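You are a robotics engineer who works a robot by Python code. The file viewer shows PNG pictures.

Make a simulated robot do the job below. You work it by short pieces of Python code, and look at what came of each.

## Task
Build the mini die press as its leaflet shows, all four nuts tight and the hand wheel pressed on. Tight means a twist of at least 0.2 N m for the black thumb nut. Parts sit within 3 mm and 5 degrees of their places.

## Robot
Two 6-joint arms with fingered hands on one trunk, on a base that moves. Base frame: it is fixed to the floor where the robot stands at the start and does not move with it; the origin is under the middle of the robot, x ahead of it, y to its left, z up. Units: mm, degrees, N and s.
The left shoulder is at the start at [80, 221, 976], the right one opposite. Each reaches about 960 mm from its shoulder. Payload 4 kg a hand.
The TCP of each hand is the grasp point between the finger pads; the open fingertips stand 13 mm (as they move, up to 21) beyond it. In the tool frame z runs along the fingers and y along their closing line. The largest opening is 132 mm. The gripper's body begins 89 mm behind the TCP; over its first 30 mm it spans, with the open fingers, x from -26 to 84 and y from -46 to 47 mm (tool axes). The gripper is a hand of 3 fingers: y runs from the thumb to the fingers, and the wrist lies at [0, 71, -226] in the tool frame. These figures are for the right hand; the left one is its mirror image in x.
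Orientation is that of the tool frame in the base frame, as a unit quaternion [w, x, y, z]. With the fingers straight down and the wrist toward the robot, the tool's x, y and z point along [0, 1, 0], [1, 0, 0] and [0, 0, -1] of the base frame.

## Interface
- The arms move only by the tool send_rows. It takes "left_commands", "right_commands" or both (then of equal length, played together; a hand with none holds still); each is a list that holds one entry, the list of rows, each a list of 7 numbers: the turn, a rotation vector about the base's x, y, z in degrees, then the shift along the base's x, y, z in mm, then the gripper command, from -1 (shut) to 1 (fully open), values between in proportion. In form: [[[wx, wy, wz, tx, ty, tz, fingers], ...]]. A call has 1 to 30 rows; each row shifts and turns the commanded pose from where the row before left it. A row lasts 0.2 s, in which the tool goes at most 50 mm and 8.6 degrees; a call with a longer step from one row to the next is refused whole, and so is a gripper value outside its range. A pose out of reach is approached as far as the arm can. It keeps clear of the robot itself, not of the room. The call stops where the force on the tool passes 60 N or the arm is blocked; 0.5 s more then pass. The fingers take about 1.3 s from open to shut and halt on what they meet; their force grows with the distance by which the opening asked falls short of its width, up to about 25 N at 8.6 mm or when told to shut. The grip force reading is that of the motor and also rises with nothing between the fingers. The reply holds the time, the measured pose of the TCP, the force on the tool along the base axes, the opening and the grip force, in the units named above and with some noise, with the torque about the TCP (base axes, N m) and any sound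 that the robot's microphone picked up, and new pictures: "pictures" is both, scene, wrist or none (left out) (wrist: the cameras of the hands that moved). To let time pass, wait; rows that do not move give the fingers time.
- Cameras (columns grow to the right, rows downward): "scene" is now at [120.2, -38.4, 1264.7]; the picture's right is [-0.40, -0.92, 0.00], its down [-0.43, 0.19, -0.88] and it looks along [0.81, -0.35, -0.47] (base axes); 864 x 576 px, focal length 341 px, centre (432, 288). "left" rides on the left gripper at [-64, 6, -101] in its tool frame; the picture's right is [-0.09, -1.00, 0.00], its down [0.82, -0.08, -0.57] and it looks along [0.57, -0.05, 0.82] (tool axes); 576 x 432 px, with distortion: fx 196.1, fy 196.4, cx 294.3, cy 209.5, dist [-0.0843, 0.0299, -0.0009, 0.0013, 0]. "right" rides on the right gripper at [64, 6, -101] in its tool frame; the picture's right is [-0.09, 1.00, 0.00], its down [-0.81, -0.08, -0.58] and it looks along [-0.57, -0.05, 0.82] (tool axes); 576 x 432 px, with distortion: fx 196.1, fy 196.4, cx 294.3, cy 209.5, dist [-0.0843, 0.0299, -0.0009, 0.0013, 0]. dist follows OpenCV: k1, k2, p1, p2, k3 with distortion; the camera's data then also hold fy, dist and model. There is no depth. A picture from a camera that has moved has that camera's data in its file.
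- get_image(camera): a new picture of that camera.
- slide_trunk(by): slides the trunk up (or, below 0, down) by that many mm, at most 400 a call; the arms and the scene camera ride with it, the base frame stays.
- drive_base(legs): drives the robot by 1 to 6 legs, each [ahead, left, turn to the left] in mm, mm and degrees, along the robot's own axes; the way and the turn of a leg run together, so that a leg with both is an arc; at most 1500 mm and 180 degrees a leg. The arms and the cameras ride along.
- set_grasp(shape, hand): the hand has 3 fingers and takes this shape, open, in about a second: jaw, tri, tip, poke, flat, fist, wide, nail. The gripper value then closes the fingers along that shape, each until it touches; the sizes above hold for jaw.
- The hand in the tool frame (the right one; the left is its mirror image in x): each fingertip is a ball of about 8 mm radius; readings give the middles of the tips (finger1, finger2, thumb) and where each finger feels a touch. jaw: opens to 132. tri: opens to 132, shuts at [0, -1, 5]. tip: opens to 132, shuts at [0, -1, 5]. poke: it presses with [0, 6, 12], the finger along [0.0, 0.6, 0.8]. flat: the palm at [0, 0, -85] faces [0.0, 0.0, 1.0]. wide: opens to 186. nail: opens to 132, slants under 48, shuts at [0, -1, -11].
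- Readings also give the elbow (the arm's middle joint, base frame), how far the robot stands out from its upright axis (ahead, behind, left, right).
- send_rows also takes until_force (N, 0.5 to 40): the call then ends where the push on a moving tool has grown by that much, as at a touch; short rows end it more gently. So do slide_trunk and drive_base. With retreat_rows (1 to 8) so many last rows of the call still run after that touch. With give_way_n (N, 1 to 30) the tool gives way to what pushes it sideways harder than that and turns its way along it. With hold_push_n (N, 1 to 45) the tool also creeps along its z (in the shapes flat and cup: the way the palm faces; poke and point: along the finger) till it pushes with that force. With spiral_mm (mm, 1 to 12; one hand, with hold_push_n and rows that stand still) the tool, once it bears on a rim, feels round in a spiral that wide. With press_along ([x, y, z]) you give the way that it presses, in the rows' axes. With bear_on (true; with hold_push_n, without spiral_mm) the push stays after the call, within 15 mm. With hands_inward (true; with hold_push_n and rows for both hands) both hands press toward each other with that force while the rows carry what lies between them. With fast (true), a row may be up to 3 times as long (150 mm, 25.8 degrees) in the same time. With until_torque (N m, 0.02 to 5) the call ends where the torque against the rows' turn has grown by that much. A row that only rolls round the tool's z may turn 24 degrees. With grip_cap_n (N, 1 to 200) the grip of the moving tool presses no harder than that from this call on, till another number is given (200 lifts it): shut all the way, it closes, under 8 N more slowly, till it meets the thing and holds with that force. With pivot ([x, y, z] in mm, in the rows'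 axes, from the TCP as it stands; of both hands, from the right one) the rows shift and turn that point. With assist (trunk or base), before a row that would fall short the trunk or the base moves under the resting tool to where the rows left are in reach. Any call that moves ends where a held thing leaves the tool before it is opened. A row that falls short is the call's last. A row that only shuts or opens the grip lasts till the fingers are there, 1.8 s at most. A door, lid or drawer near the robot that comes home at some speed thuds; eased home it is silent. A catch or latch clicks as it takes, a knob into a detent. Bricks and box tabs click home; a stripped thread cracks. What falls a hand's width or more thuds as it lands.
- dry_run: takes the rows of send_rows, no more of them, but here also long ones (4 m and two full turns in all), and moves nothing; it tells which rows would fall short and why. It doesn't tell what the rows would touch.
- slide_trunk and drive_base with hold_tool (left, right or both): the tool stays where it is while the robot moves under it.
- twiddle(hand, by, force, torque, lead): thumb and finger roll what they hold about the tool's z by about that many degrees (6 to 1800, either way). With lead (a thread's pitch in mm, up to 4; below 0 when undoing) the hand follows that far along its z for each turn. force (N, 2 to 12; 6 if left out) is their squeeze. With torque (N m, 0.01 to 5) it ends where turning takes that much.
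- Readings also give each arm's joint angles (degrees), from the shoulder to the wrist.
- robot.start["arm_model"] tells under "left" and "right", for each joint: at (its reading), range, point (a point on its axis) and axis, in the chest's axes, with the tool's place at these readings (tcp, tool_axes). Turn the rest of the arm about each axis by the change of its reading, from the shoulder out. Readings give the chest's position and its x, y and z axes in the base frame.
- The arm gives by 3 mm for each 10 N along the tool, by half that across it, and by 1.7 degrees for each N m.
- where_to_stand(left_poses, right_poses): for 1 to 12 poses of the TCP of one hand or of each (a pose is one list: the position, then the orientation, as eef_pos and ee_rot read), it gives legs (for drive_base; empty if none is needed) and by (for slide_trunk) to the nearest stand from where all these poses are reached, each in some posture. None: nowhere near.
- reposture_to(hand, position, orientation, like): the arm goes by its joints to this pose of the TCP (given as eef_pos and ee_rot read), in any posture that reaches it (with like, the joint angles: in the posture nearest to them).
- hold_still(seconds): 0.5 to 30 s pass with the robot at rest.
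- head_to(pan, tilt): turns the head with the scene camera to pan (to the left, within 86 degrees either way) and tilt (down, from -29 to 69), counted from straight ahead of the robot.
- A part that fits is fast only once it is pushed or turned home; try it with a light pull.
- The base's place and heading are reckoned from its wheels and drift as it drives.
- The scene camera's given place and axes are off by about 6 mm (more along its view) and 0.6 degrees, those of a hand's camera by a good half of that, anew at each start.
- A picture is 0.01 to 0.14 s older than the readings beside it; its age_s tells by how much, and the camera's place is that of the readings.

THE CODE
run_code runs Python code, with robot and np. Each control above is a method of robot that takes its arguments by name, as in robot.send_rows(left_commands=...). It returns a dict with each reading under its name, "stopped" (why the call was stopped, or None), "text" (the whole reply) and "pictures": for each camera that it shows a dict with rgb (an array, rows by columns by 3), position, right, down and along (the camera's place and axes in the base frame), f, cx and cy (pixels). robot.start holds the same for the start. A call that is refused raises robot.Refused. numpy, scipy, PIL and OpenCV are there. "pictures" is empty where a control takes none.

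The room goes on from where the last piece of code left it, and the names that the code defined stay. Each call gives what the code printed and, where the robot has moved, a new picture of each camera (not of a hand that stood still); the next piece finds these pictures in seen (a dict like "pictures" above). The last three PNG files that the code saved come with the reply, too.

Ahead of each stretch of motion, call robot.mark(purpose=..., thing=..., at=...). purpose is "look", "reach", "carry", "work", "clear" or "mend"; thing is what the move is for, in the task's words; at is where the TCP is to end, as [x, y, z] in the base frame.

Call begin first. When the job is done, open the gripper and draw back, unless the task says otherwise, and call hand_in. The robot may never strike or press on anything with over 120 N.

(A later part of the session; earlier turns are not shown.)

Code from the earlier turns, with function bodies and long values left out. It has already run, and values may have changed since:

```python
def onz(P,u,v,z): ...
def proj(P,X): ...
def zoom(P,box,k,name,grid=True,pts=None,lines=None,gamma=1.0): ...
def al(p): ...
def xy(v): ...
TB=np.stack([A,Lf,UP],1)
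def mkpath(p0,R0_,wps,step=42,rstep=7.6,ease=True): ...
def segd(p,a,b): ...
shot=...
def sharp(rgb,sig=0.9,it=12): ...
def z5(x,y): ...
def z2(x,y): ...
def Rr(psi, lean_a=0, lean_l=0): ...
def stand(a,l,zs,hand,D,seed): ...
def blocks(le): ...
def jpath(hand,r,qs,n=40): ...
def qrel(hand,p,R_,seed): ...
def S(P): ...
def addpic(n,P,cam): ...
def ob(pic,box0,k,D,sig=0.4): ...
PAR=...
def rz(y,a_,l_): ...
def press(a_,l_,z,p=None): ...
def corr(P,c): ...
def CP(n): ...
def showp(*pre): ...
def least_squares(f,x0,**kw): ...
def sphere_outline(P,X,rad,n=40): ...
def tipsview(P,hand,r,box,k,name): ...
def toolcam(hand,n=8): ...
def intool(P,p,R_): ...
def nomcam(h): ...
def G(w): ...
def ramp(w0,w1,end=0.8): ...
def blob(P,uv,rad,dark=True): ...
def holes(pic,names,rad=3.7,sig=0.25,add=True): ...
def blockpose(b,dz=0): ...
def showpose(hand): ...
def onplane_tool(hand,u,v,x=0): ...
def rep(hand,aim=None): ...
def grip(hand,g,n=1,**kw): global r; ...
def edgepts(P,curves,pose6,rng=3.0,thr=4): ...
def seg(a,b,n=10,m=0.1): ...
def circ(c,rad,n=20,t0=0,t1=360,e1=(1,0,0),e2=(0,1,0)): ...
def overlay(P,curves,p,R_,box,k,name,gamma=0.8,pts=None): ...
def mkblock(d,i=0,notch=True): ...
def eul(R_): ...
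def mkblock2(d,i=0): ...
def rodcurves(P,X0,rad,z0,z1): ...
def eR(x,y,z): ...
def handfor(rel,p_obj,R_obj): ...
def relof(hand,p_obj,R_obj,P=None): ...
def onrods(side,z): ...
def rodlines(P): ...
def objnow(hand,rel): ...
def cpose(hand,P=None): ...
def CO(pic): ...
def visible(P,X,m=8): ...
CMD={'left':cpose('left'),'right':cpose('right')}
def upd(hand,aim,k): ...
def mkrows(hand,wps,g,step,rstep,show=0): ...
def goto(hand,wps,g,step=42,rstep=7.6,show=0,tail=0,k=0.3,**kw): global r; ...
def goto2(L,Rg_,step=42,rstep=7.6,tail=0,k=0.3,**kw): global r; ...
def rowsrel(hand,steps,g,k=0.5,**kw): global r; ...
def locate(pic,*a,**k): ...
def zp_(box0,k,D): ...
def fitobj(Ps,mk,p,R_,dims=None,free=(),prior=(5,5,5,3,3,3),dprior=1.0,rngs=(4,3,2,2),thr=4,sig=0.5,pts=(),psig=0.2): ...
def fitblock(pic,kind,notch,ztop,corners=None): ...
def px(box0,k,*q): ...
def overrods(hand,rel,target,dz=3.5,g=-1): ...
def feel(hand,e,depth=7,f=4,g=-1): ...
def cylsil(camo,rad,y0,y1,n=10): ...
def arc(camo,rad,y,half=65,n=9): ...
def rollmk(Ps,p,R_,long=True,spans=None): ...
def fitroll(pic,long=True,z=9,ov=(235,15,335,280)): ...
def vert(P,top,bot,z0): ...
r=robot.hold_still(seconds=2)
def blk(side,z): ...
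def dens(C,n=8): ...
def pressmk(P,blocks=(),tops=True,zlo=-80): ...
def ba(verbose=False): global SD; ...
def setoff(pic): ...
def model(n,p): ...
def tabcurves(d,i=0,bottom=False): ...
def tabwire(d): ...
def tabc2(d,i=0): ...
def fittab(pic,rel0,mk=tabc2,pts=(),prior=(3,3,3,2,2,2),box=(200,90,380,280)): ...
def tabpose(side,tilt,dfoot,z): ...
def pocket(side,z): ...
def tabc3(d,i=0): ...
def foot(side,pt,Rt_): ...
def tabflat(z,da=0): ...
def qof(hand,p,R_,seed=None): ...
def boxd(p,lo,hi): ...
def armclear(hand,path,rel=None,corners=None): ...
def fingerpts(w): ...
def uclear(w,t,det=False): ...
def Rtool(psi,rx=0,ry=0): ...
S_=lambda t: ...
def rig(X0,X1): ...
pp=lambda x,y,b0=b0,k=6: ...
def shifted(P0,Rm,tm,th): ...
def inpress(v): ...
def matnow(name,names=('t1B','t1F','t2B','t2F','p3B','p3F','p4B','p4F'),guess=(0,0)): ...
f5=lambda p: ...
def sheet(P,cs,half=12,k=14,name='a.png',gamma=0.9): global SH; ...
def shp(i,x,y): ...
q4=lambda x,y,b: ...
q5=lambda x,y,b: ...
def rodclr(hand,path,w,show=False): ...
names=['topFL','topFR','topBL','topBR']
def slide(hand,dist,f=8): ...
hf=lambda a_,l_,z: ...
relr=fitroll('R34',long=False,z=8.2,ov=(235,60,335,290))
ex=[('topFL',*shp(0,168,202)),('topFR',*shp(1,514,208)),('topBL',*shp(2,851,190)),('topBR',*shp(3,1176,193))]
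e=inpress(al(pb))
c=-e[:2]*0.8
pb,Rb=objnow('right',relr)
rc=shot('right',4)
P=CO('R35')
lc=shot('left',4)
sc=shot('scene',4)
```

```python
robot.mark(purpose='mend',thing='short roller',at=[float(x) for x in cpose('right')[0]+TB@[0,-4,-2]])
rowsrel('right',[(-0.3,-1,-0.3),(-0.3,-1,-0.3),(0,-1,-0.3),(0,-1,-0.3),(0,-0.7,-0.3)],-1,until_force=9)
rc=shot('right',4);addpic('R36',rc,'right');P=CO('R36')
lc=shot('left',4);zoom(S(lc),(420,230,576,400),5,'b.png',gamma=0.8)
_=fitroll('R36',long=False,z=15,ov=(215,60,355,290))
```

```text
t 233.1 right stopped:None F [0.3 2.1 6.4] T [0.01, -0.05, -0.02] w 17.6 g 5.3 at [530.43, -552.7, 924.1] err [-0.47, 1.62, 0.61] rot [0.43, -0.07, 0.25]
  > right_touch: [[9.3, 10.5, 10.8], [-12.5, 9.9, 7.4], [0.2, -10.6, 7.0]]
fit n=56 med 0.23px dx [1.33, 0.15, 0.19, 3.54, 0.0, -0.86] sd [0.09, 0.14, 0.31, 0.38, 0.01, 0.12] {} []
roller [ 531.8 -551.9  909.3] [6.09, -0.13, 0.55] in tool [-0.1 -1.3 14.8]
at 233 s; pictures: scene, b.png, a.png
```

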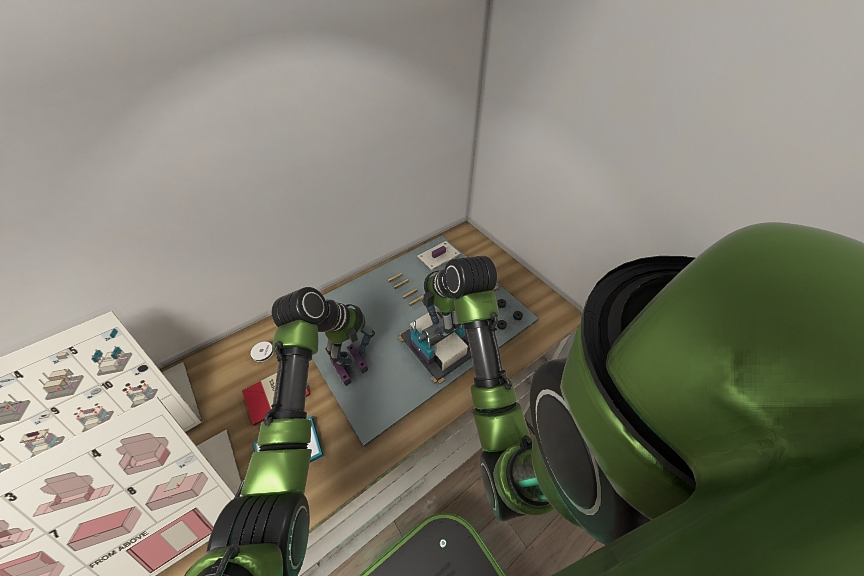

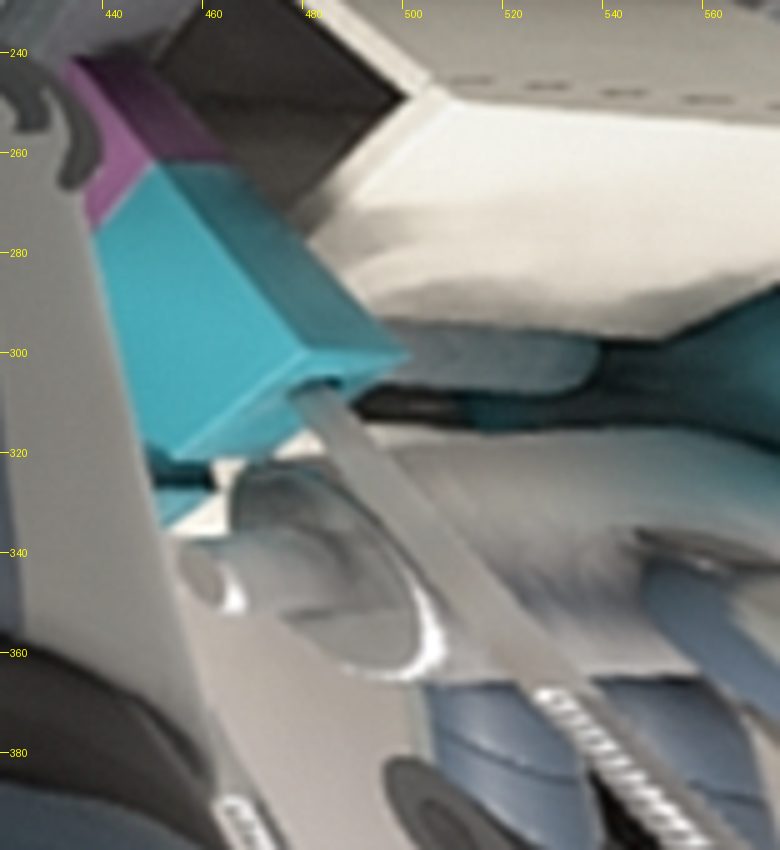

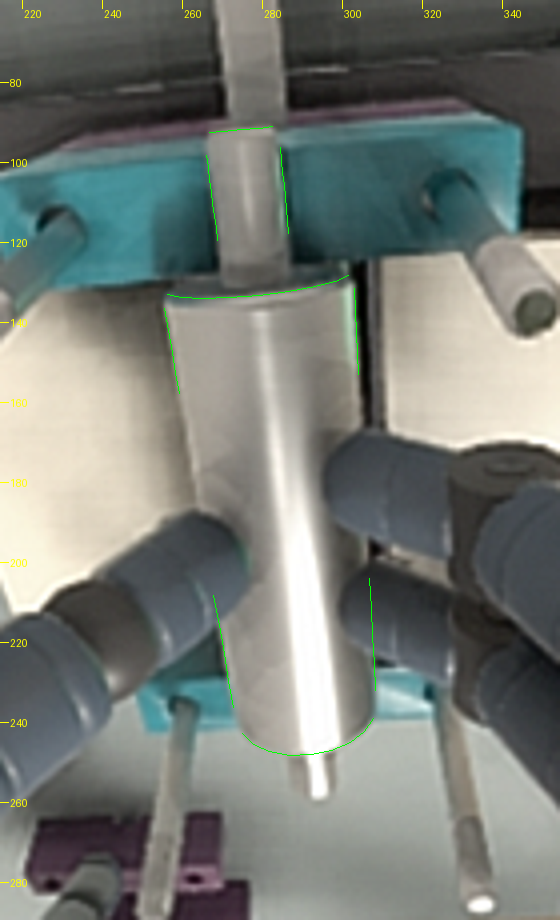

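```python
rowsrel('right',[(0,-1,0),(0,-1,0),(0,-1,0),(0,-0.8,0)],-1,until_force=6)
rc=shot('right',4);addpic('R37',rc,'right');P=CO('R37')
lc=shot('left',4);zoom(S(lc),(420,230,576,400),5,'b.png',gamma=0.8)
_=fitroll('R37',long=False,z=16,ov=(215,60,355,290))
```

```text
t 234.2 right stopped:None F [1.  1.6 2.1] T [0.01, -0.03, -0.01] w 11.8 g 4.7 at [530.84, -557.93, 922.59] err [0.17, -0.62, -1.2] rot [0.23, 0.21, -0.04]
  > right_touch: [[15.5, 9.8, 12.5], [-6.8, 9.6, 13.3], [2.0, -10.0, 10.9]]
fit n=53 med 0.25px dx [1.57, 0.69, -3.47, -1.0, -0.0, -0.45] sd [0.11, 0.22, 0.42, 0.43, 0.01, 0.14] {} []
roller [ 532.4 -556.3  903.2] [1.56, 0.06, 0.79] in tool [-0.7 -1.6 19.5]
at 234 s; pictures: scene, right, b.png, a.png
```

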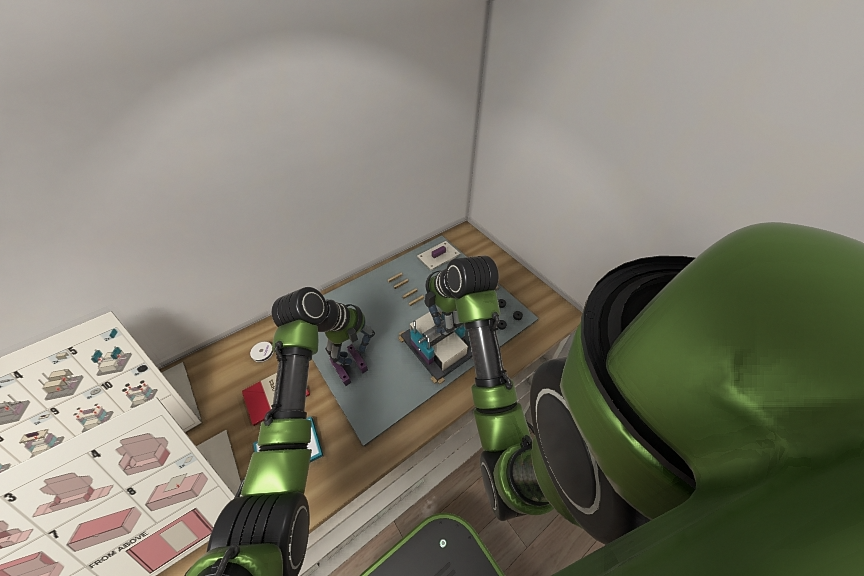

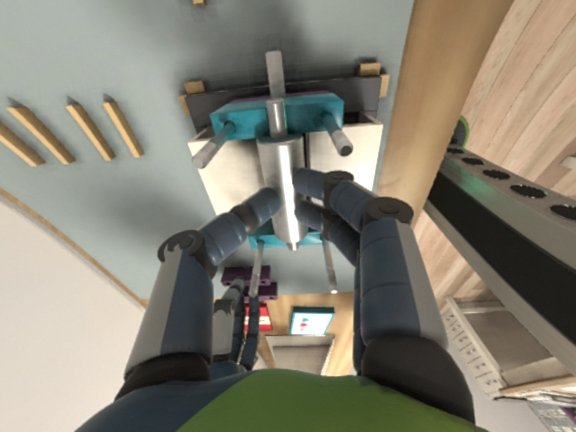

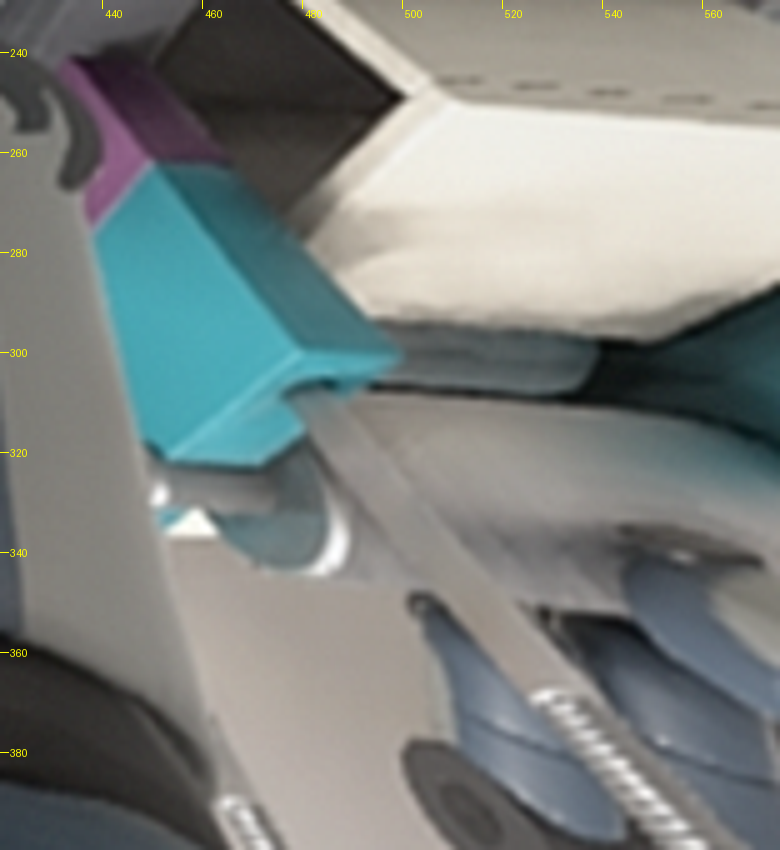

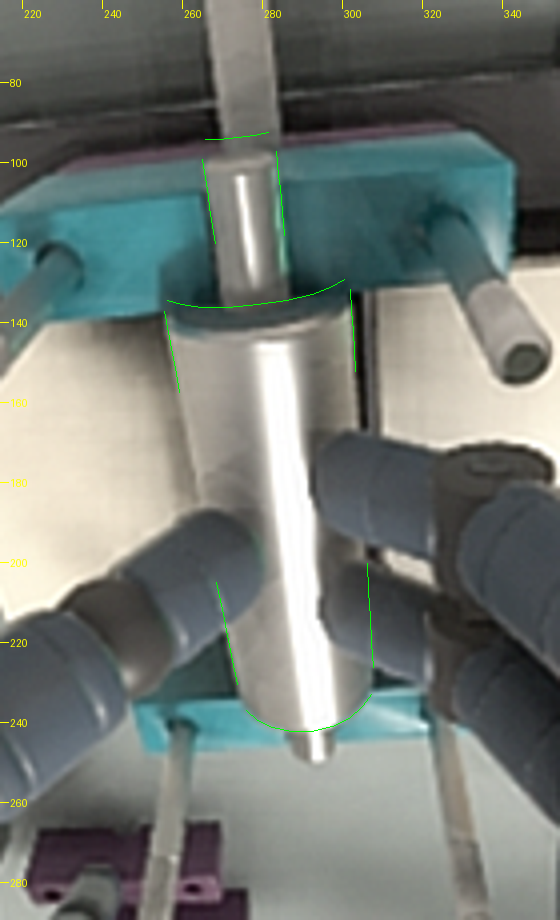

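```python
lc=shot('left',4);addpic('L34',lc,'left');P=locate('L34',['p4B','p4F','p3B'])
CMD['right']=cpose('right');p0_,R0_=CMD['right'];a0=al(p0_)
wr=[(xy(a0+[0,3,22]),R0_),(xy([a0[0],-565,980]),R0_),(xy([545,-660,998]),Rr(185)),(xy([570,-788,1000]),Rr(190))]
rodclr('right',mkpath(*CMD['right'],wr),26)
bp=blockpose('p4',0.3)
robot.mark(purpose='clear',thing='short roller',at=[float(x) for x in wr[-1][0]])
grip('right',G(24))
goto2(([(bp[0]+[0,0,9],bp[1]),bp],G(26),5,10),(wr,G(26),0),k=0.6)
robot.mark(purpose='reach',thing='purple block',at=[float(x) for x in bp[0]])
grip('left',-1)
sc=shot('scene',4);zoom(S(sc),(390,270,510,390),8,'b.png')
```

```text
locate L34 d [-0.14, 1.24, 0.37] OFF [0.52, 1.3, 0.42] res [-0.2, -0.7, 0.1, 0.5, 0.1, 0.1]
rod clearance [19, 20, 25, 44, 79, 117, 155, 174]
t 235.7 right stopped:None F [ 0.3 -0.1  0.2] T [0.0, 0.01, -0.01] w 25.1 g 0.1 at [530.92, -558.12, 922.88]
  tips [[11.7, 20.1, 5.6], [-12.0, 20.3, 5.4], [-0.4, -22.2, 4.1]]
rows 8 min margin 9 max joint step 7
t 238.1 left stopped:None F [-0.1 -0.3 -0.3] T [0.02, -0.02, -0.03] w 25.8 g 0.0 at [614.27, -358.99, 847.27] err [-0.37, 1.81, -3.76] rot [0.29, -0.1, 0.15]
t 238.1 right stopped:None F [ 0.2 -0.2  0.7] T [0.03, 0.02, 0.03] w 26.5 g 0.1 at [568.82, -786.82, 998.62] err [-1.18, 1.18, -1.38] rot [-0.09, -0.05, 0.07]
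t 239.3 left stopped:None F [0.7 0.2 0.3] T [0.01, 0.03, -0.02] w 11.7 g 24.9 at [614.98, -359.62, 847.5]
  > left_touch: [[-11.2, 9.4, 4.7], [12.1, 9.3, 5.5], [-0.7, -7.1, 3.8]]
  tips [[-11.8, 13.3, 5.1], [12.7, 14.0, 4.4], [-0.1, -13.2, 2.3]]
at 239 s; pictures: scene, right, left, b.png
```

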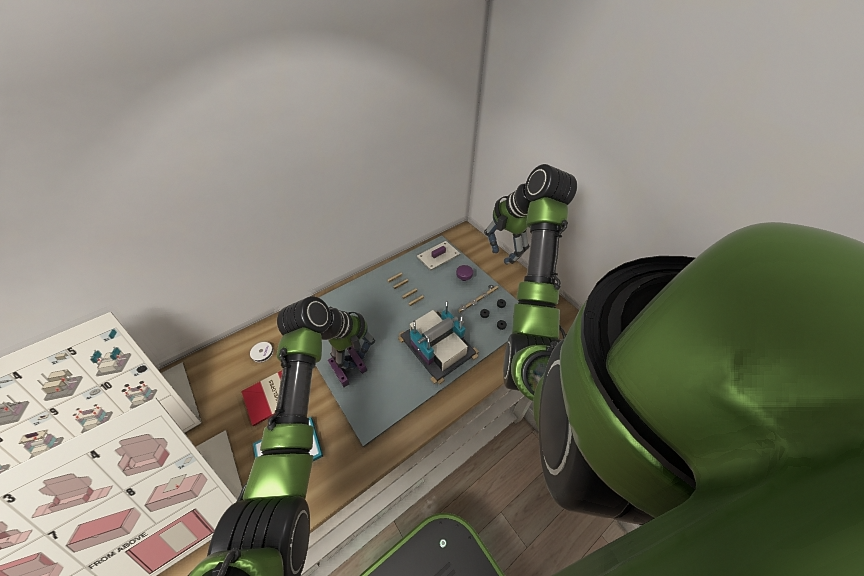

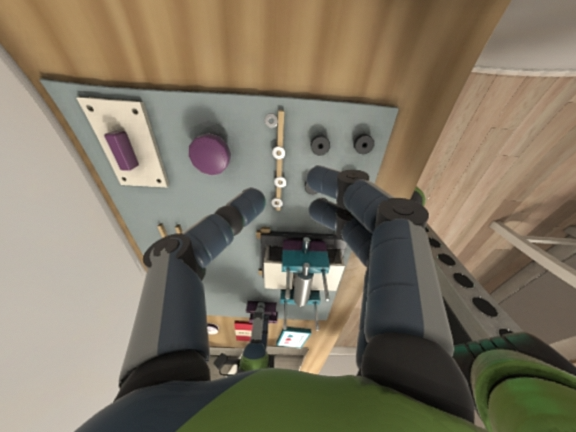

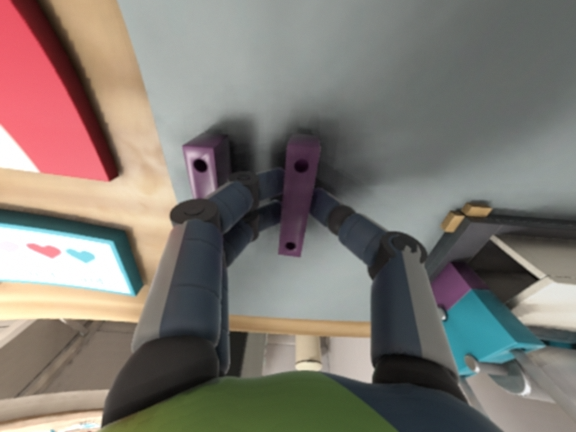

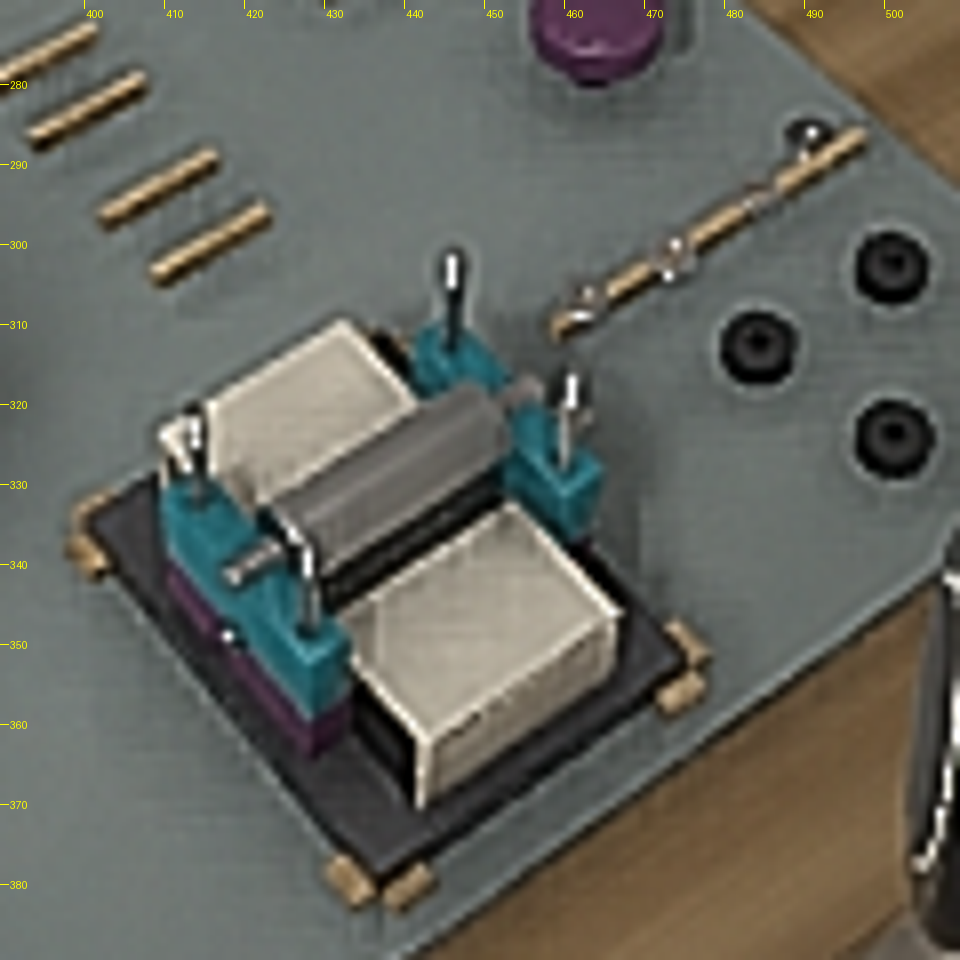

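```python
Rb_=Rr(90.5);Rh_=Rr(90.5,2,0)
wps=[(xy([614,-360,875]),Rb_),(xy([585,-385,945]),Rb_),(xy([520,-460,990]),Rh_),(xy([490,-551,992]),Rh_)]
path=mkpath(*CMD['left'],wps,12)
print([round(min(boxd(al(p_+R_@[x,0,20]),model('ft'+n,PAR),model('top'+n,PAR))-3-8 for n in('FL','BL') for x in(-30,-15,0,15,30))) for p_,R_ in path])
robot.mark(purpose='carry',thing='purple block',at=[float(x) for x in xy(press(0,-48.8,926))])
goto('left',wps,-1,step=38,tail=1,k=0.6)
lc=shot('left',4);addpic('L35',lc,'left');P=CO('L35')
zoom(S(lc),(200,40,420,280),4,'b.png',pts=[proj(P,xy(model(n,PAR)))[0] for n in names])
sheet(lc,[proj(P,xy(model(n,PAR)))[0] for n in names]+[(291,136),(317,138)])
```

```text
[133, 133, 132, 131, 128, 124, 119, 115, 109, 104, 98, 91, 85, 78, 71, 63, 55, 47, 38, 28, 19, 12, 8, 10, 17, 26, 36, 41]
rows 10 min margin 23 max joint step 6
t 241.9 left stopped:None F [ 0.3 -0.5 -0.7] T [0.01, -0.01, -0.01] w 11.8 g 25.1 at [490.23, -550.74, 991.93] err [0.23, 0.26, -0.07] rot [0.04, 0.17, 0.04]
  > left_touch: [[-11.6, 9.0, 5.2], [12.2, 9.3, 4.6], [0.0, -6.8, 4.8]]
at 242 s; pictures: scene, left, b.png, a.png
```

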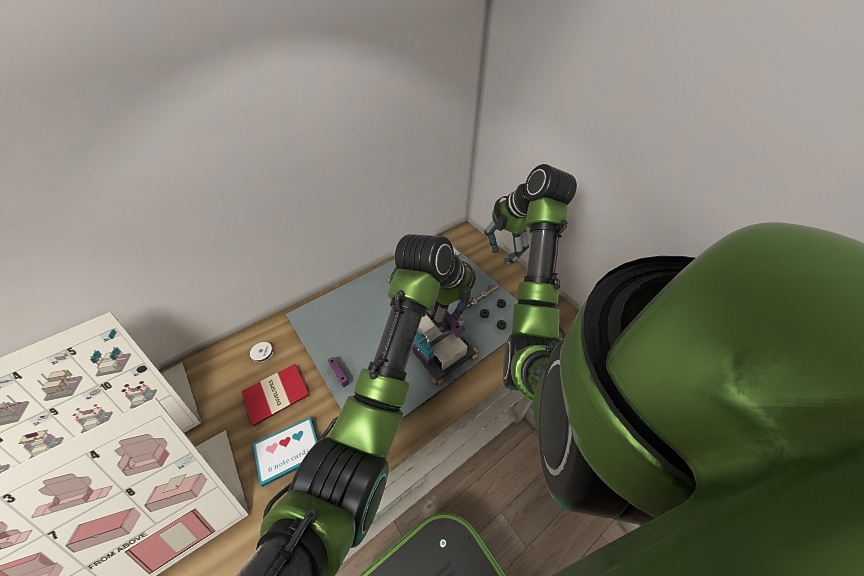

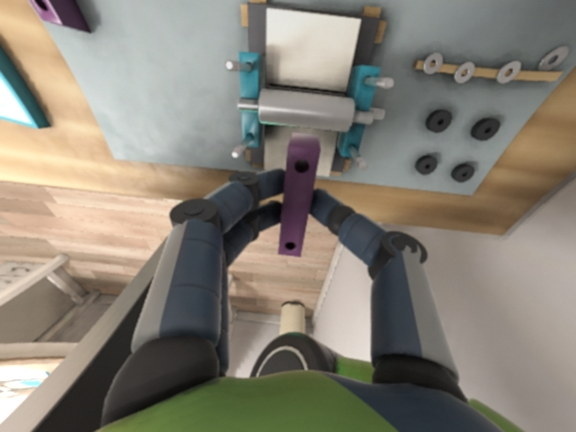

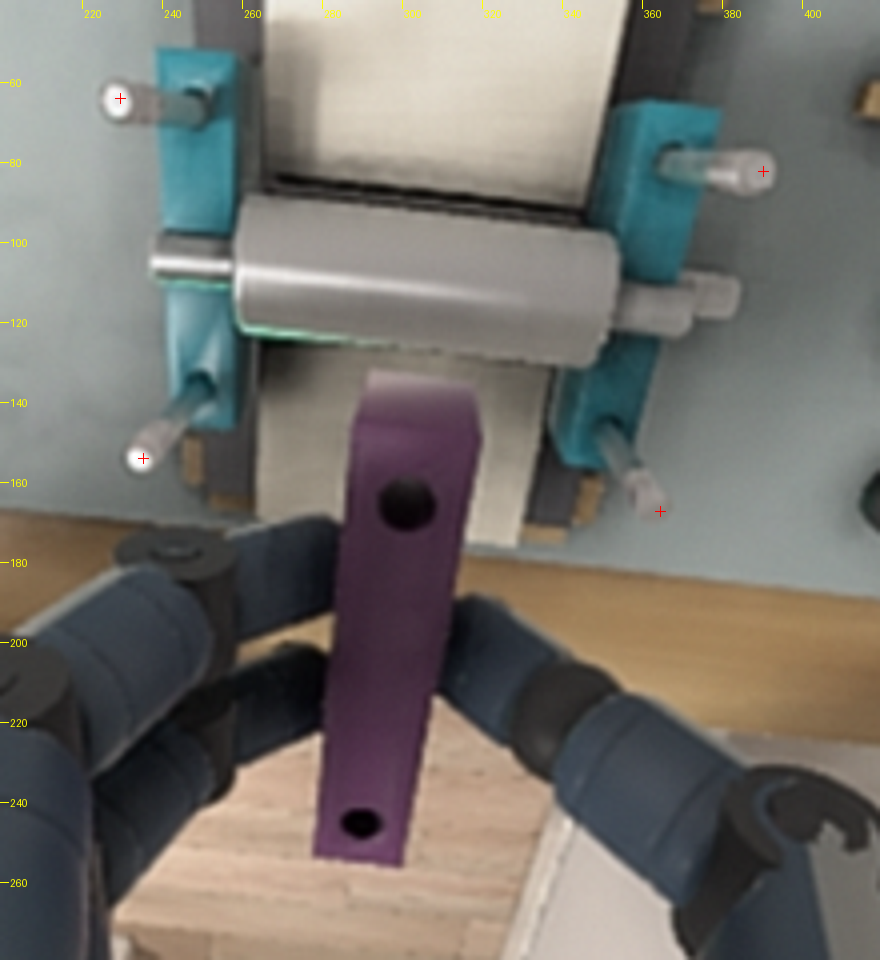

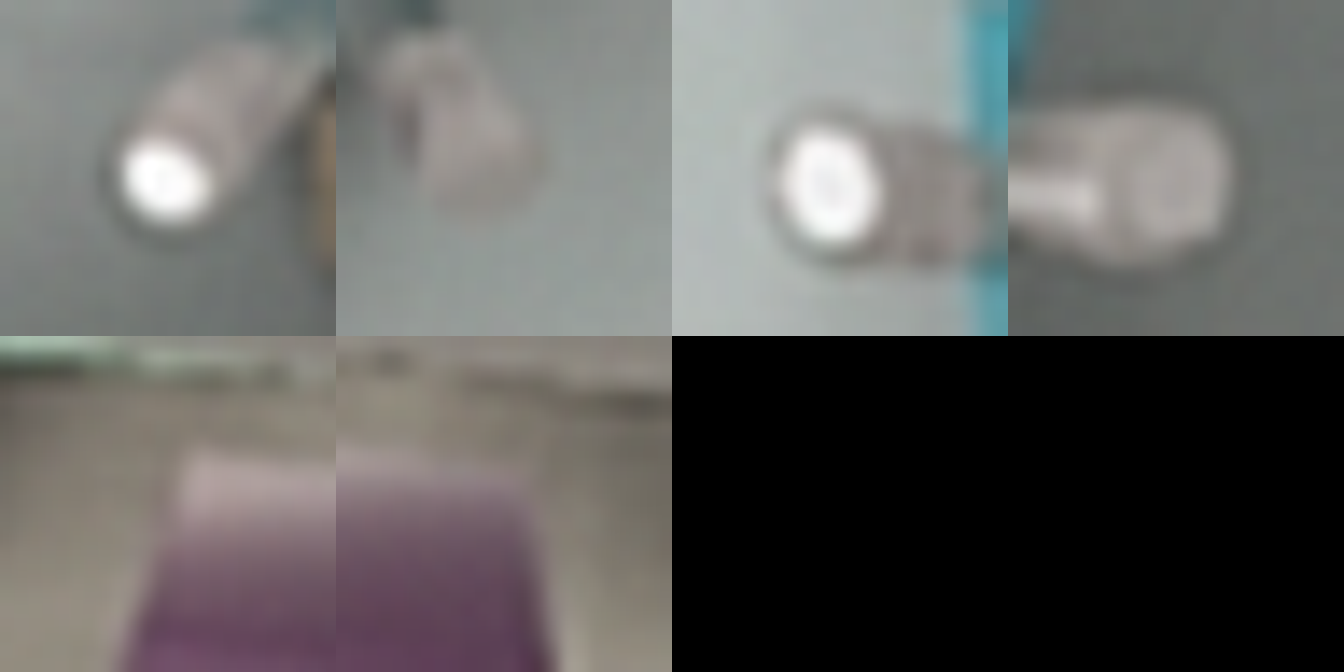

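```python
ex=[('topFL',*shp(0,166,182)),('topFR',*shp(1,492,181)),('topBL',*shp(2,831,185)),('topBR',*shp(3,1183,186))]
cn=[shp(4,188,449),shp(5,531,466)]
P=locate('L35',[],extra=ex)
print([inpress(al(onz(P,u,v,PAR['zr']))).tolist() for n,u,v in ex])
relb=fitblock('L35','p',False,8,corners=cn)
tg=onrods('R',PAR['zr'])
e=overrods('left',relb,tg)
lc=shot('left',4);addpic('L36',lc,'left');P=CO('L36')
zoom(S(lc),(130,60,370,240),5,'a.png',lines=rodlines(P),pts=[proj(P,xy(model(n,PAR)))[0] for n in ('topFL','topBL')])
```

```text
locate L35 d [0.25, -0.51, -0.21] OFF [0.77, 0.79, 0.21] res [0.3, -0.1, 0.3, 0.4, -0.1, -0.1, -0.5, 0.0]
[[-28.0, 49.0, 952.7], [-27.6, -48.5, 952.7], [27.8, 48.7, 952.7], [28.0, -49.1, 952.7]]
fit n=108 med 0.20px dx [-0.39, 1.04, -0.25, -0.86, 0.12, -1.01] sd [0.13, 0.05, 0.23, 0.23, 0.21, 0.09] {'H': 28.15} [[0.1, 0.1], [-0.1, 0.4]]
bottom [ 490.  -551.2  971.3] [-1.83, 0.25, -0.48] in tool [ 0.4 -0.6 20.4]
rows 6 min margin 23 max joint step 8
t 244.5 left stopped:None F [ 0.5 -0.5 -0.6] T [-0.01, 0.03, -0.02] w 11.8 g 25.0 at [532.14, -600.11, 975.65] err [0.17, 0.01, -0.98] rot [-0.17, -0.02, -0.14]
  > left_touch: [[-11.3, 9.3, 5.9], [12.6, 9.0, 4.8], [-0.2, -7.1, 3.8]]
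  obj [531.73, -599.45, 955.25] [-0.17, -0.02, 0.47]
  offset [0.18, -0.05, 2.52]
at 244 s; pictures: scene, left, b.png, a.png
```

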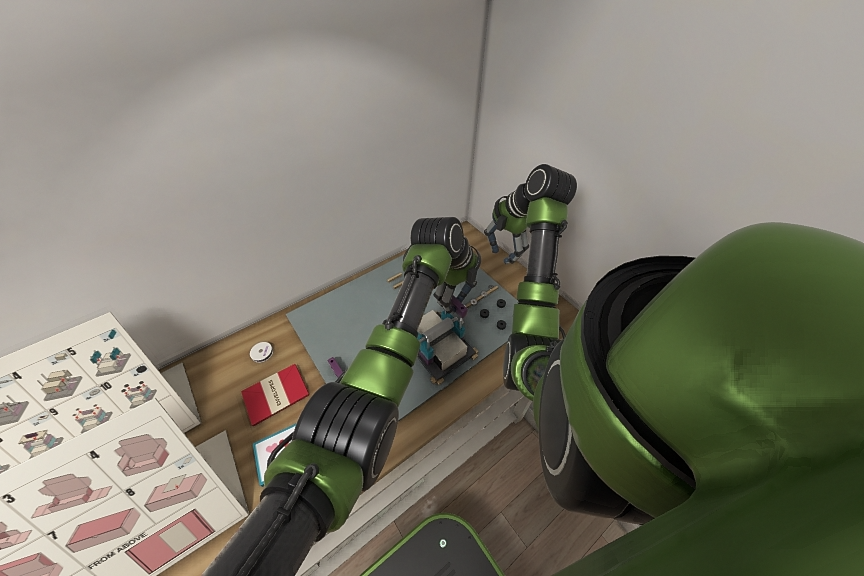

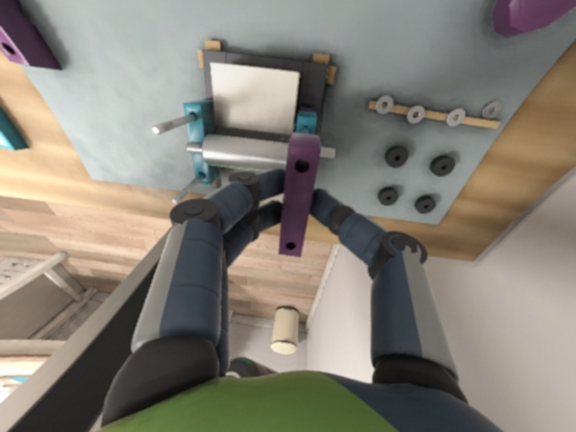

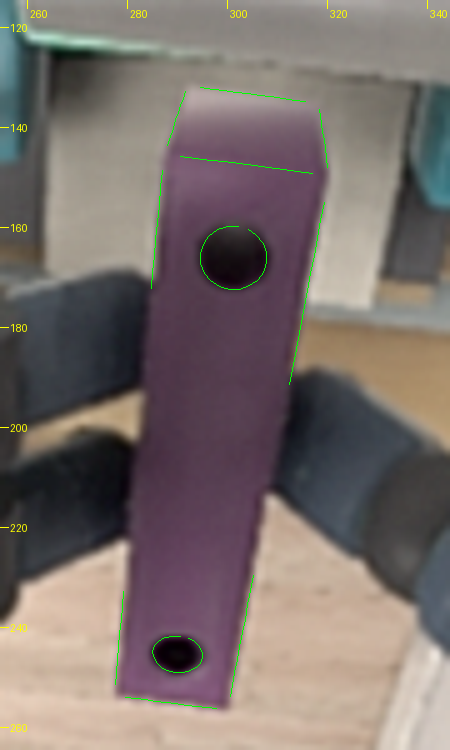

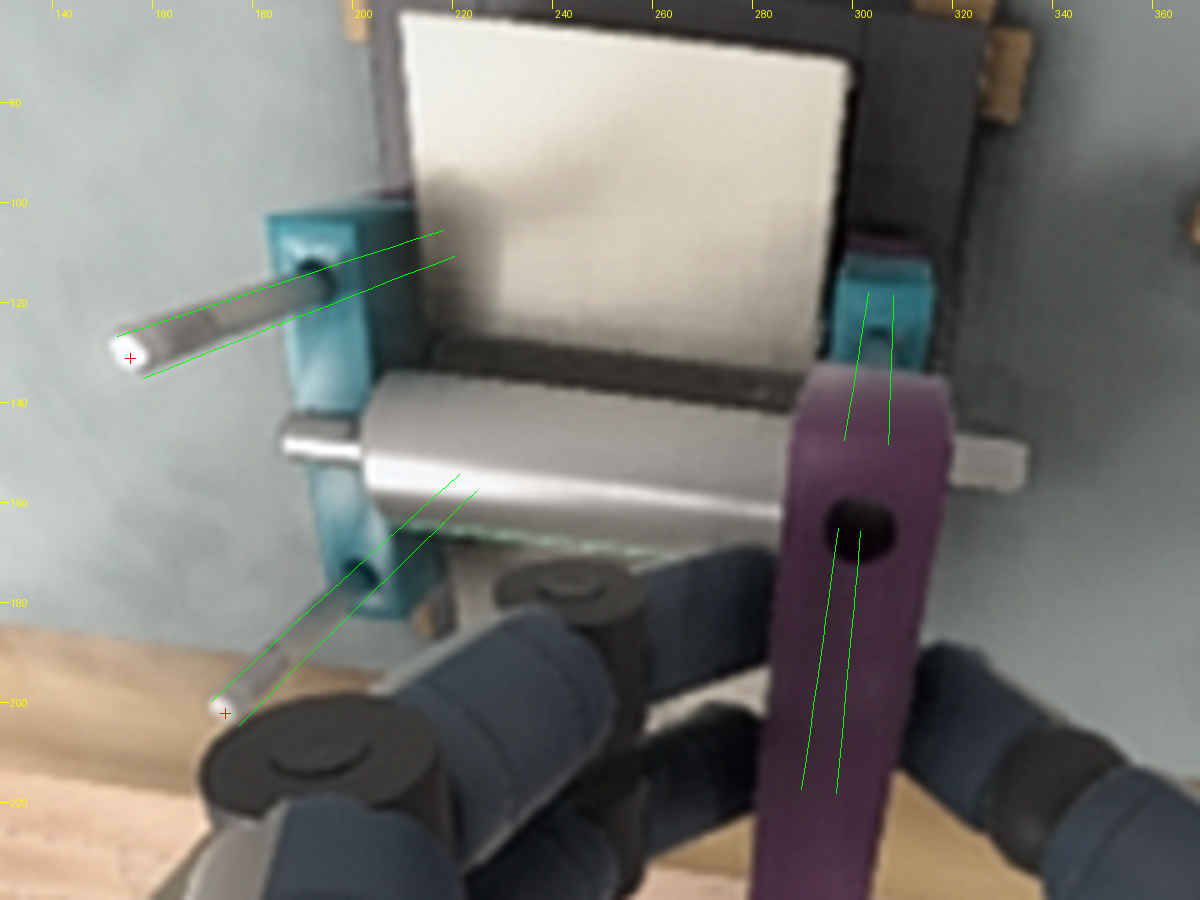

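```python
P=locate('L36',[],extra=[('topBL',*q5(130,353,(130,60))),('topFL',*q5(224,708,(130,60)))],zprior=0.3)
pb,Rb=objnow('left',relb);e=al(pb-tg[0]);print(e)
feel('left',e)
pb,Rb=objnow('left',relb);d=al(pb-tg[0]);print(d)
if not r['stopped']:
    robot.mark(purpose='carry',thing='purple block',at=[float(x) for x in handfor(relb,*onrods('R',904))[0]])
    dist=al(pb)[2]-919
    rowsrel('left',[(0,0,-4)]+[(0,0,-(dist-4)/3)]*3+[(0,0,-3)]*2+[(0,0,-2.5)]*4,-1,until_force=5,give_way_n=1.5)
    pb,Rb=objnow('left',relb)
lc=shot('left',4);addpic('L37',lc,'left');P=CO('L37')
zoom(S(lc),(160,80,420,300),4,'a.png',gamma=0.7)
rc=shot('right',4);zoom(S(rc),(250,200,370,340),8,'b.png',gamma=0.8)
```

```text
locate L36 d [-0.73, 0.04, 0.1] OFF [0.04, 0.82, 0.3] res [-0.1, -0.1, 0.1, 0.3]
  obj [531.0, -599.41, 955.35] [-0.17, -0.02, 0.47]
[-0.6 -0.   2.6]
t 246.5 left stopped:None F [-1.2  0.3 -0.5] T [-0.01, 0.03, 0.01] w 11.8 g 25.3 at [531.68, -600.28, 965.59] err [-0.08, -0.22, 0.66] rot [-0.02, 0.03, 0.0]
  > left_touch: [[-10.3, 8.9, 4.8], [11.7, 9.2, 4.7], [-0.4, -7.7, 4.7]]
  obj [531.25, -599.61, 945.2] [-0.12, 0.02, 0.53]
[-0.3 -0.2 -7.5]
t 247.8 left stopped:stopped in row 4 (left hand): the force on the tool changed by as much as was asked; the commanded pose now lies on the row's line, as far along as the tool got F [-1.9  1.9  2.9] T [0.02, -0.02, 0.0] w 12.3 g 25.4 at [532.18, -600.47, 953.78] err [0.46, -0.3, 30.72] rot [0.14, 0.01, 0.06]
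  > left_touch: [[-10.7, 8.3, 4.6], [12.3, 10.1, 4.7], [-0.5, -6.0, 2.4]]
  > stopped in row 4 (left hand): the force on the tool changed by as much as was asked; the commanded pose now lies on the row's line, as far along as the tool got
  obj [531.75, -599.74, 933.39] [0.03, 0.02, 0.58]
at 248 s; pictures: scene, left, a.png, b.png
```

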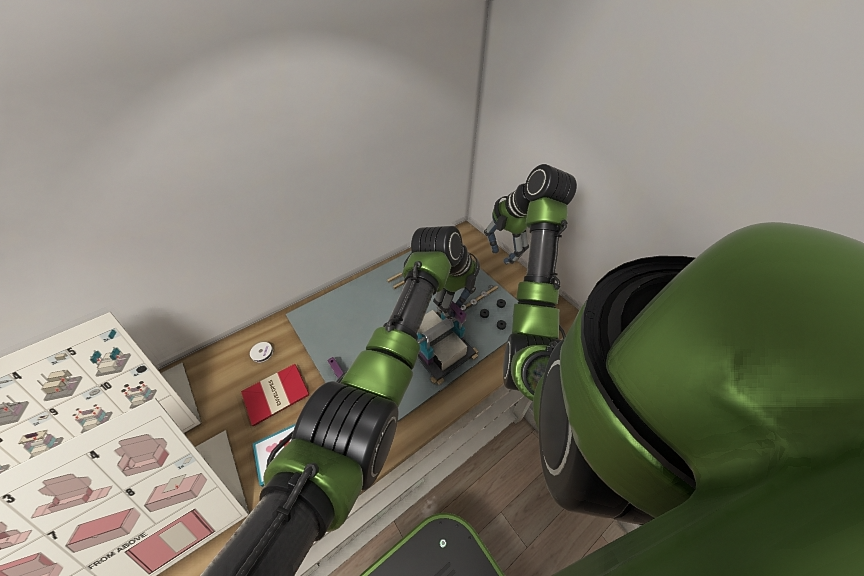

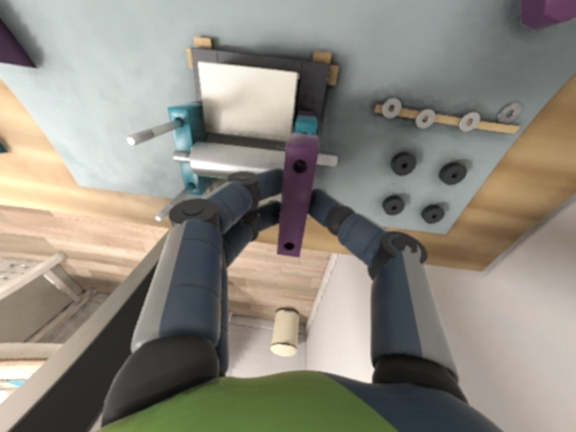

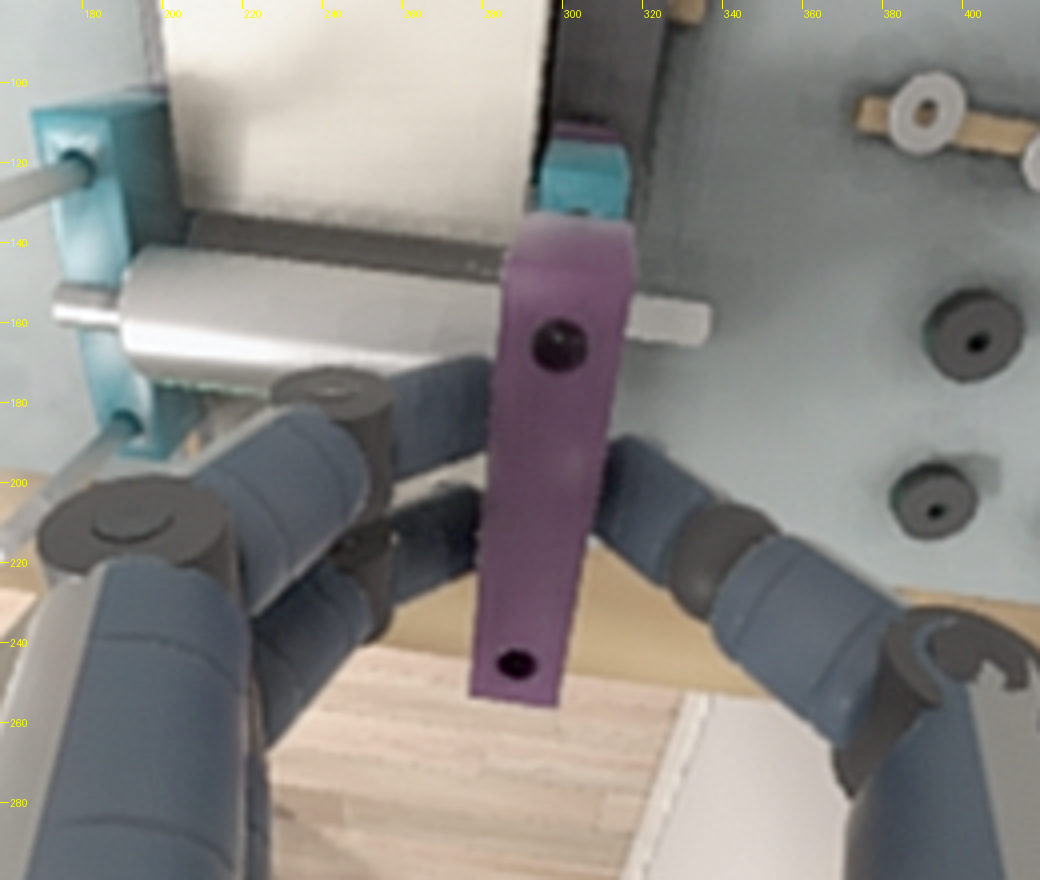

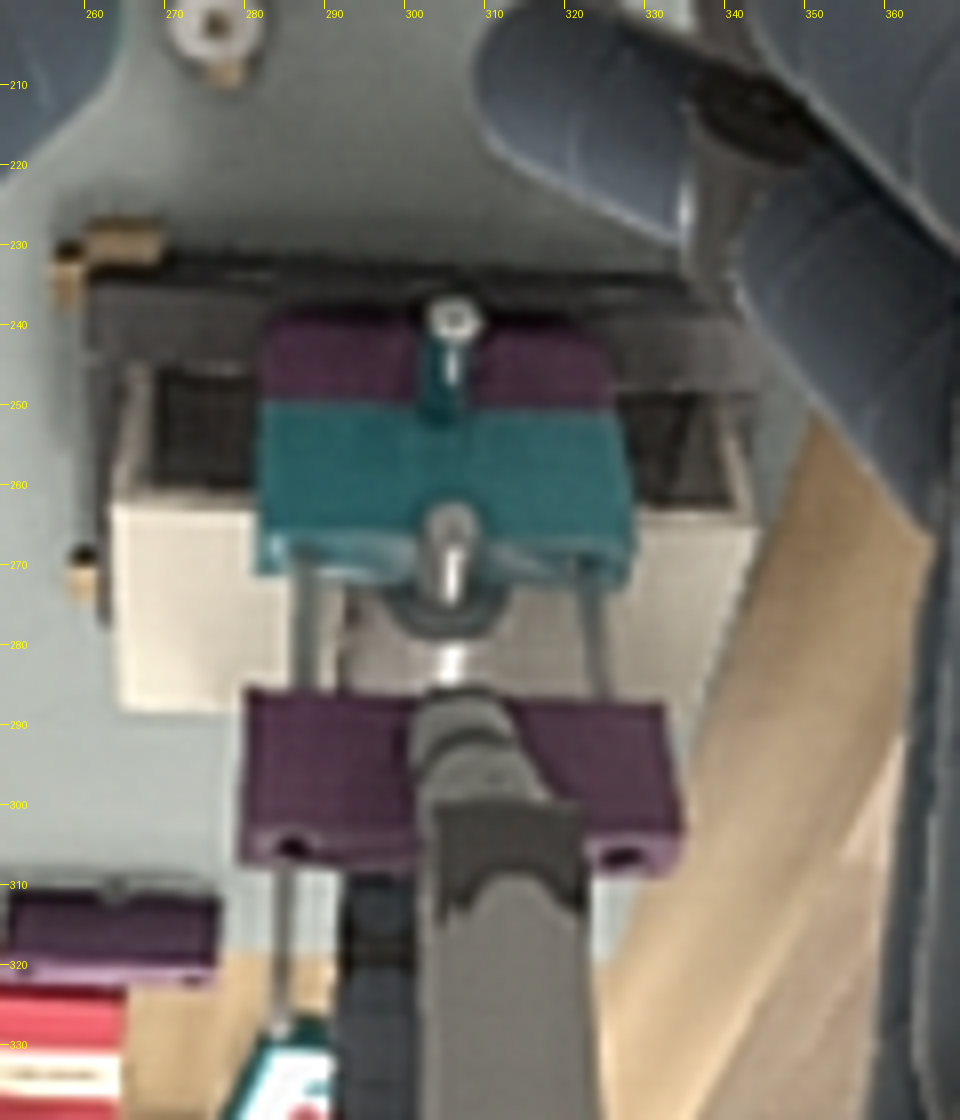

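```python
rowsrel('left',[(-0.5,0.5,0)],-1)
rowsrel('left',[(0,0,-2),(0,0,-4),(0,0,-5),(0,0,-4),(0,0,-3),(0,0,-3),(0,0,-3),(0,0,-2.5),(0,0,-2.5)],-1,until_force=8,give_way_n=1.5)
pb,Rb=objnow('left',relb)
lc=shot('left',4);addpic('L38',lc,'left');P=CO('L38')
zoom(S(lc),(160,80,420,300),4,'a.png',gamma=0.7)
rc=shot('right',4);zoom(S(rc),(250,200,370,340),8,'b.png',gamma=0.8)
```

```text
t 248.3 left stopped:None F [-1.2  0.   0.5] T [0.01, 0.02, -0.01] w 12.3 g 25.4 at [532.06, -600.29, 953.93] err [0.38, -0.32, 0.14] rot [-0.05, -0.05, 0.02]
  > left_touch: [[-11.1, 9.2, 5.5], [12.2, 9.9, 4.7], [0.1, -7.4, 2.7]]
t 249.4 left stopped:stopped in row 4 (left hand): the force on the tool changed by as much as was asked; the commanded pose now lies on the row's line, as far along as the tool got F [-2.8  1.9  4.1] T [0.04, -0.01, 0.0] w 12.9 g 25.1 at [531.12, -602.17, 953.46] err [-0.75, -2.04, 28.6] rot [0.01, 0.09, -0.01]
  > left_touch: [[-11.0, 9.9, 4.3], [12.5, 10.8, 5.7], [-0.2, -6.5, 2.6]]
  > stopped in row 4 (left hand): the force on the tool changed by as much as was asked; the commanded pose now lies on the row's line, as far along as the tool got
  obj [530.67, -601.44, 933.07] [0.02, 0.08, 0.59]
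at 249 s; pictures: scene, a.png, b.png
```

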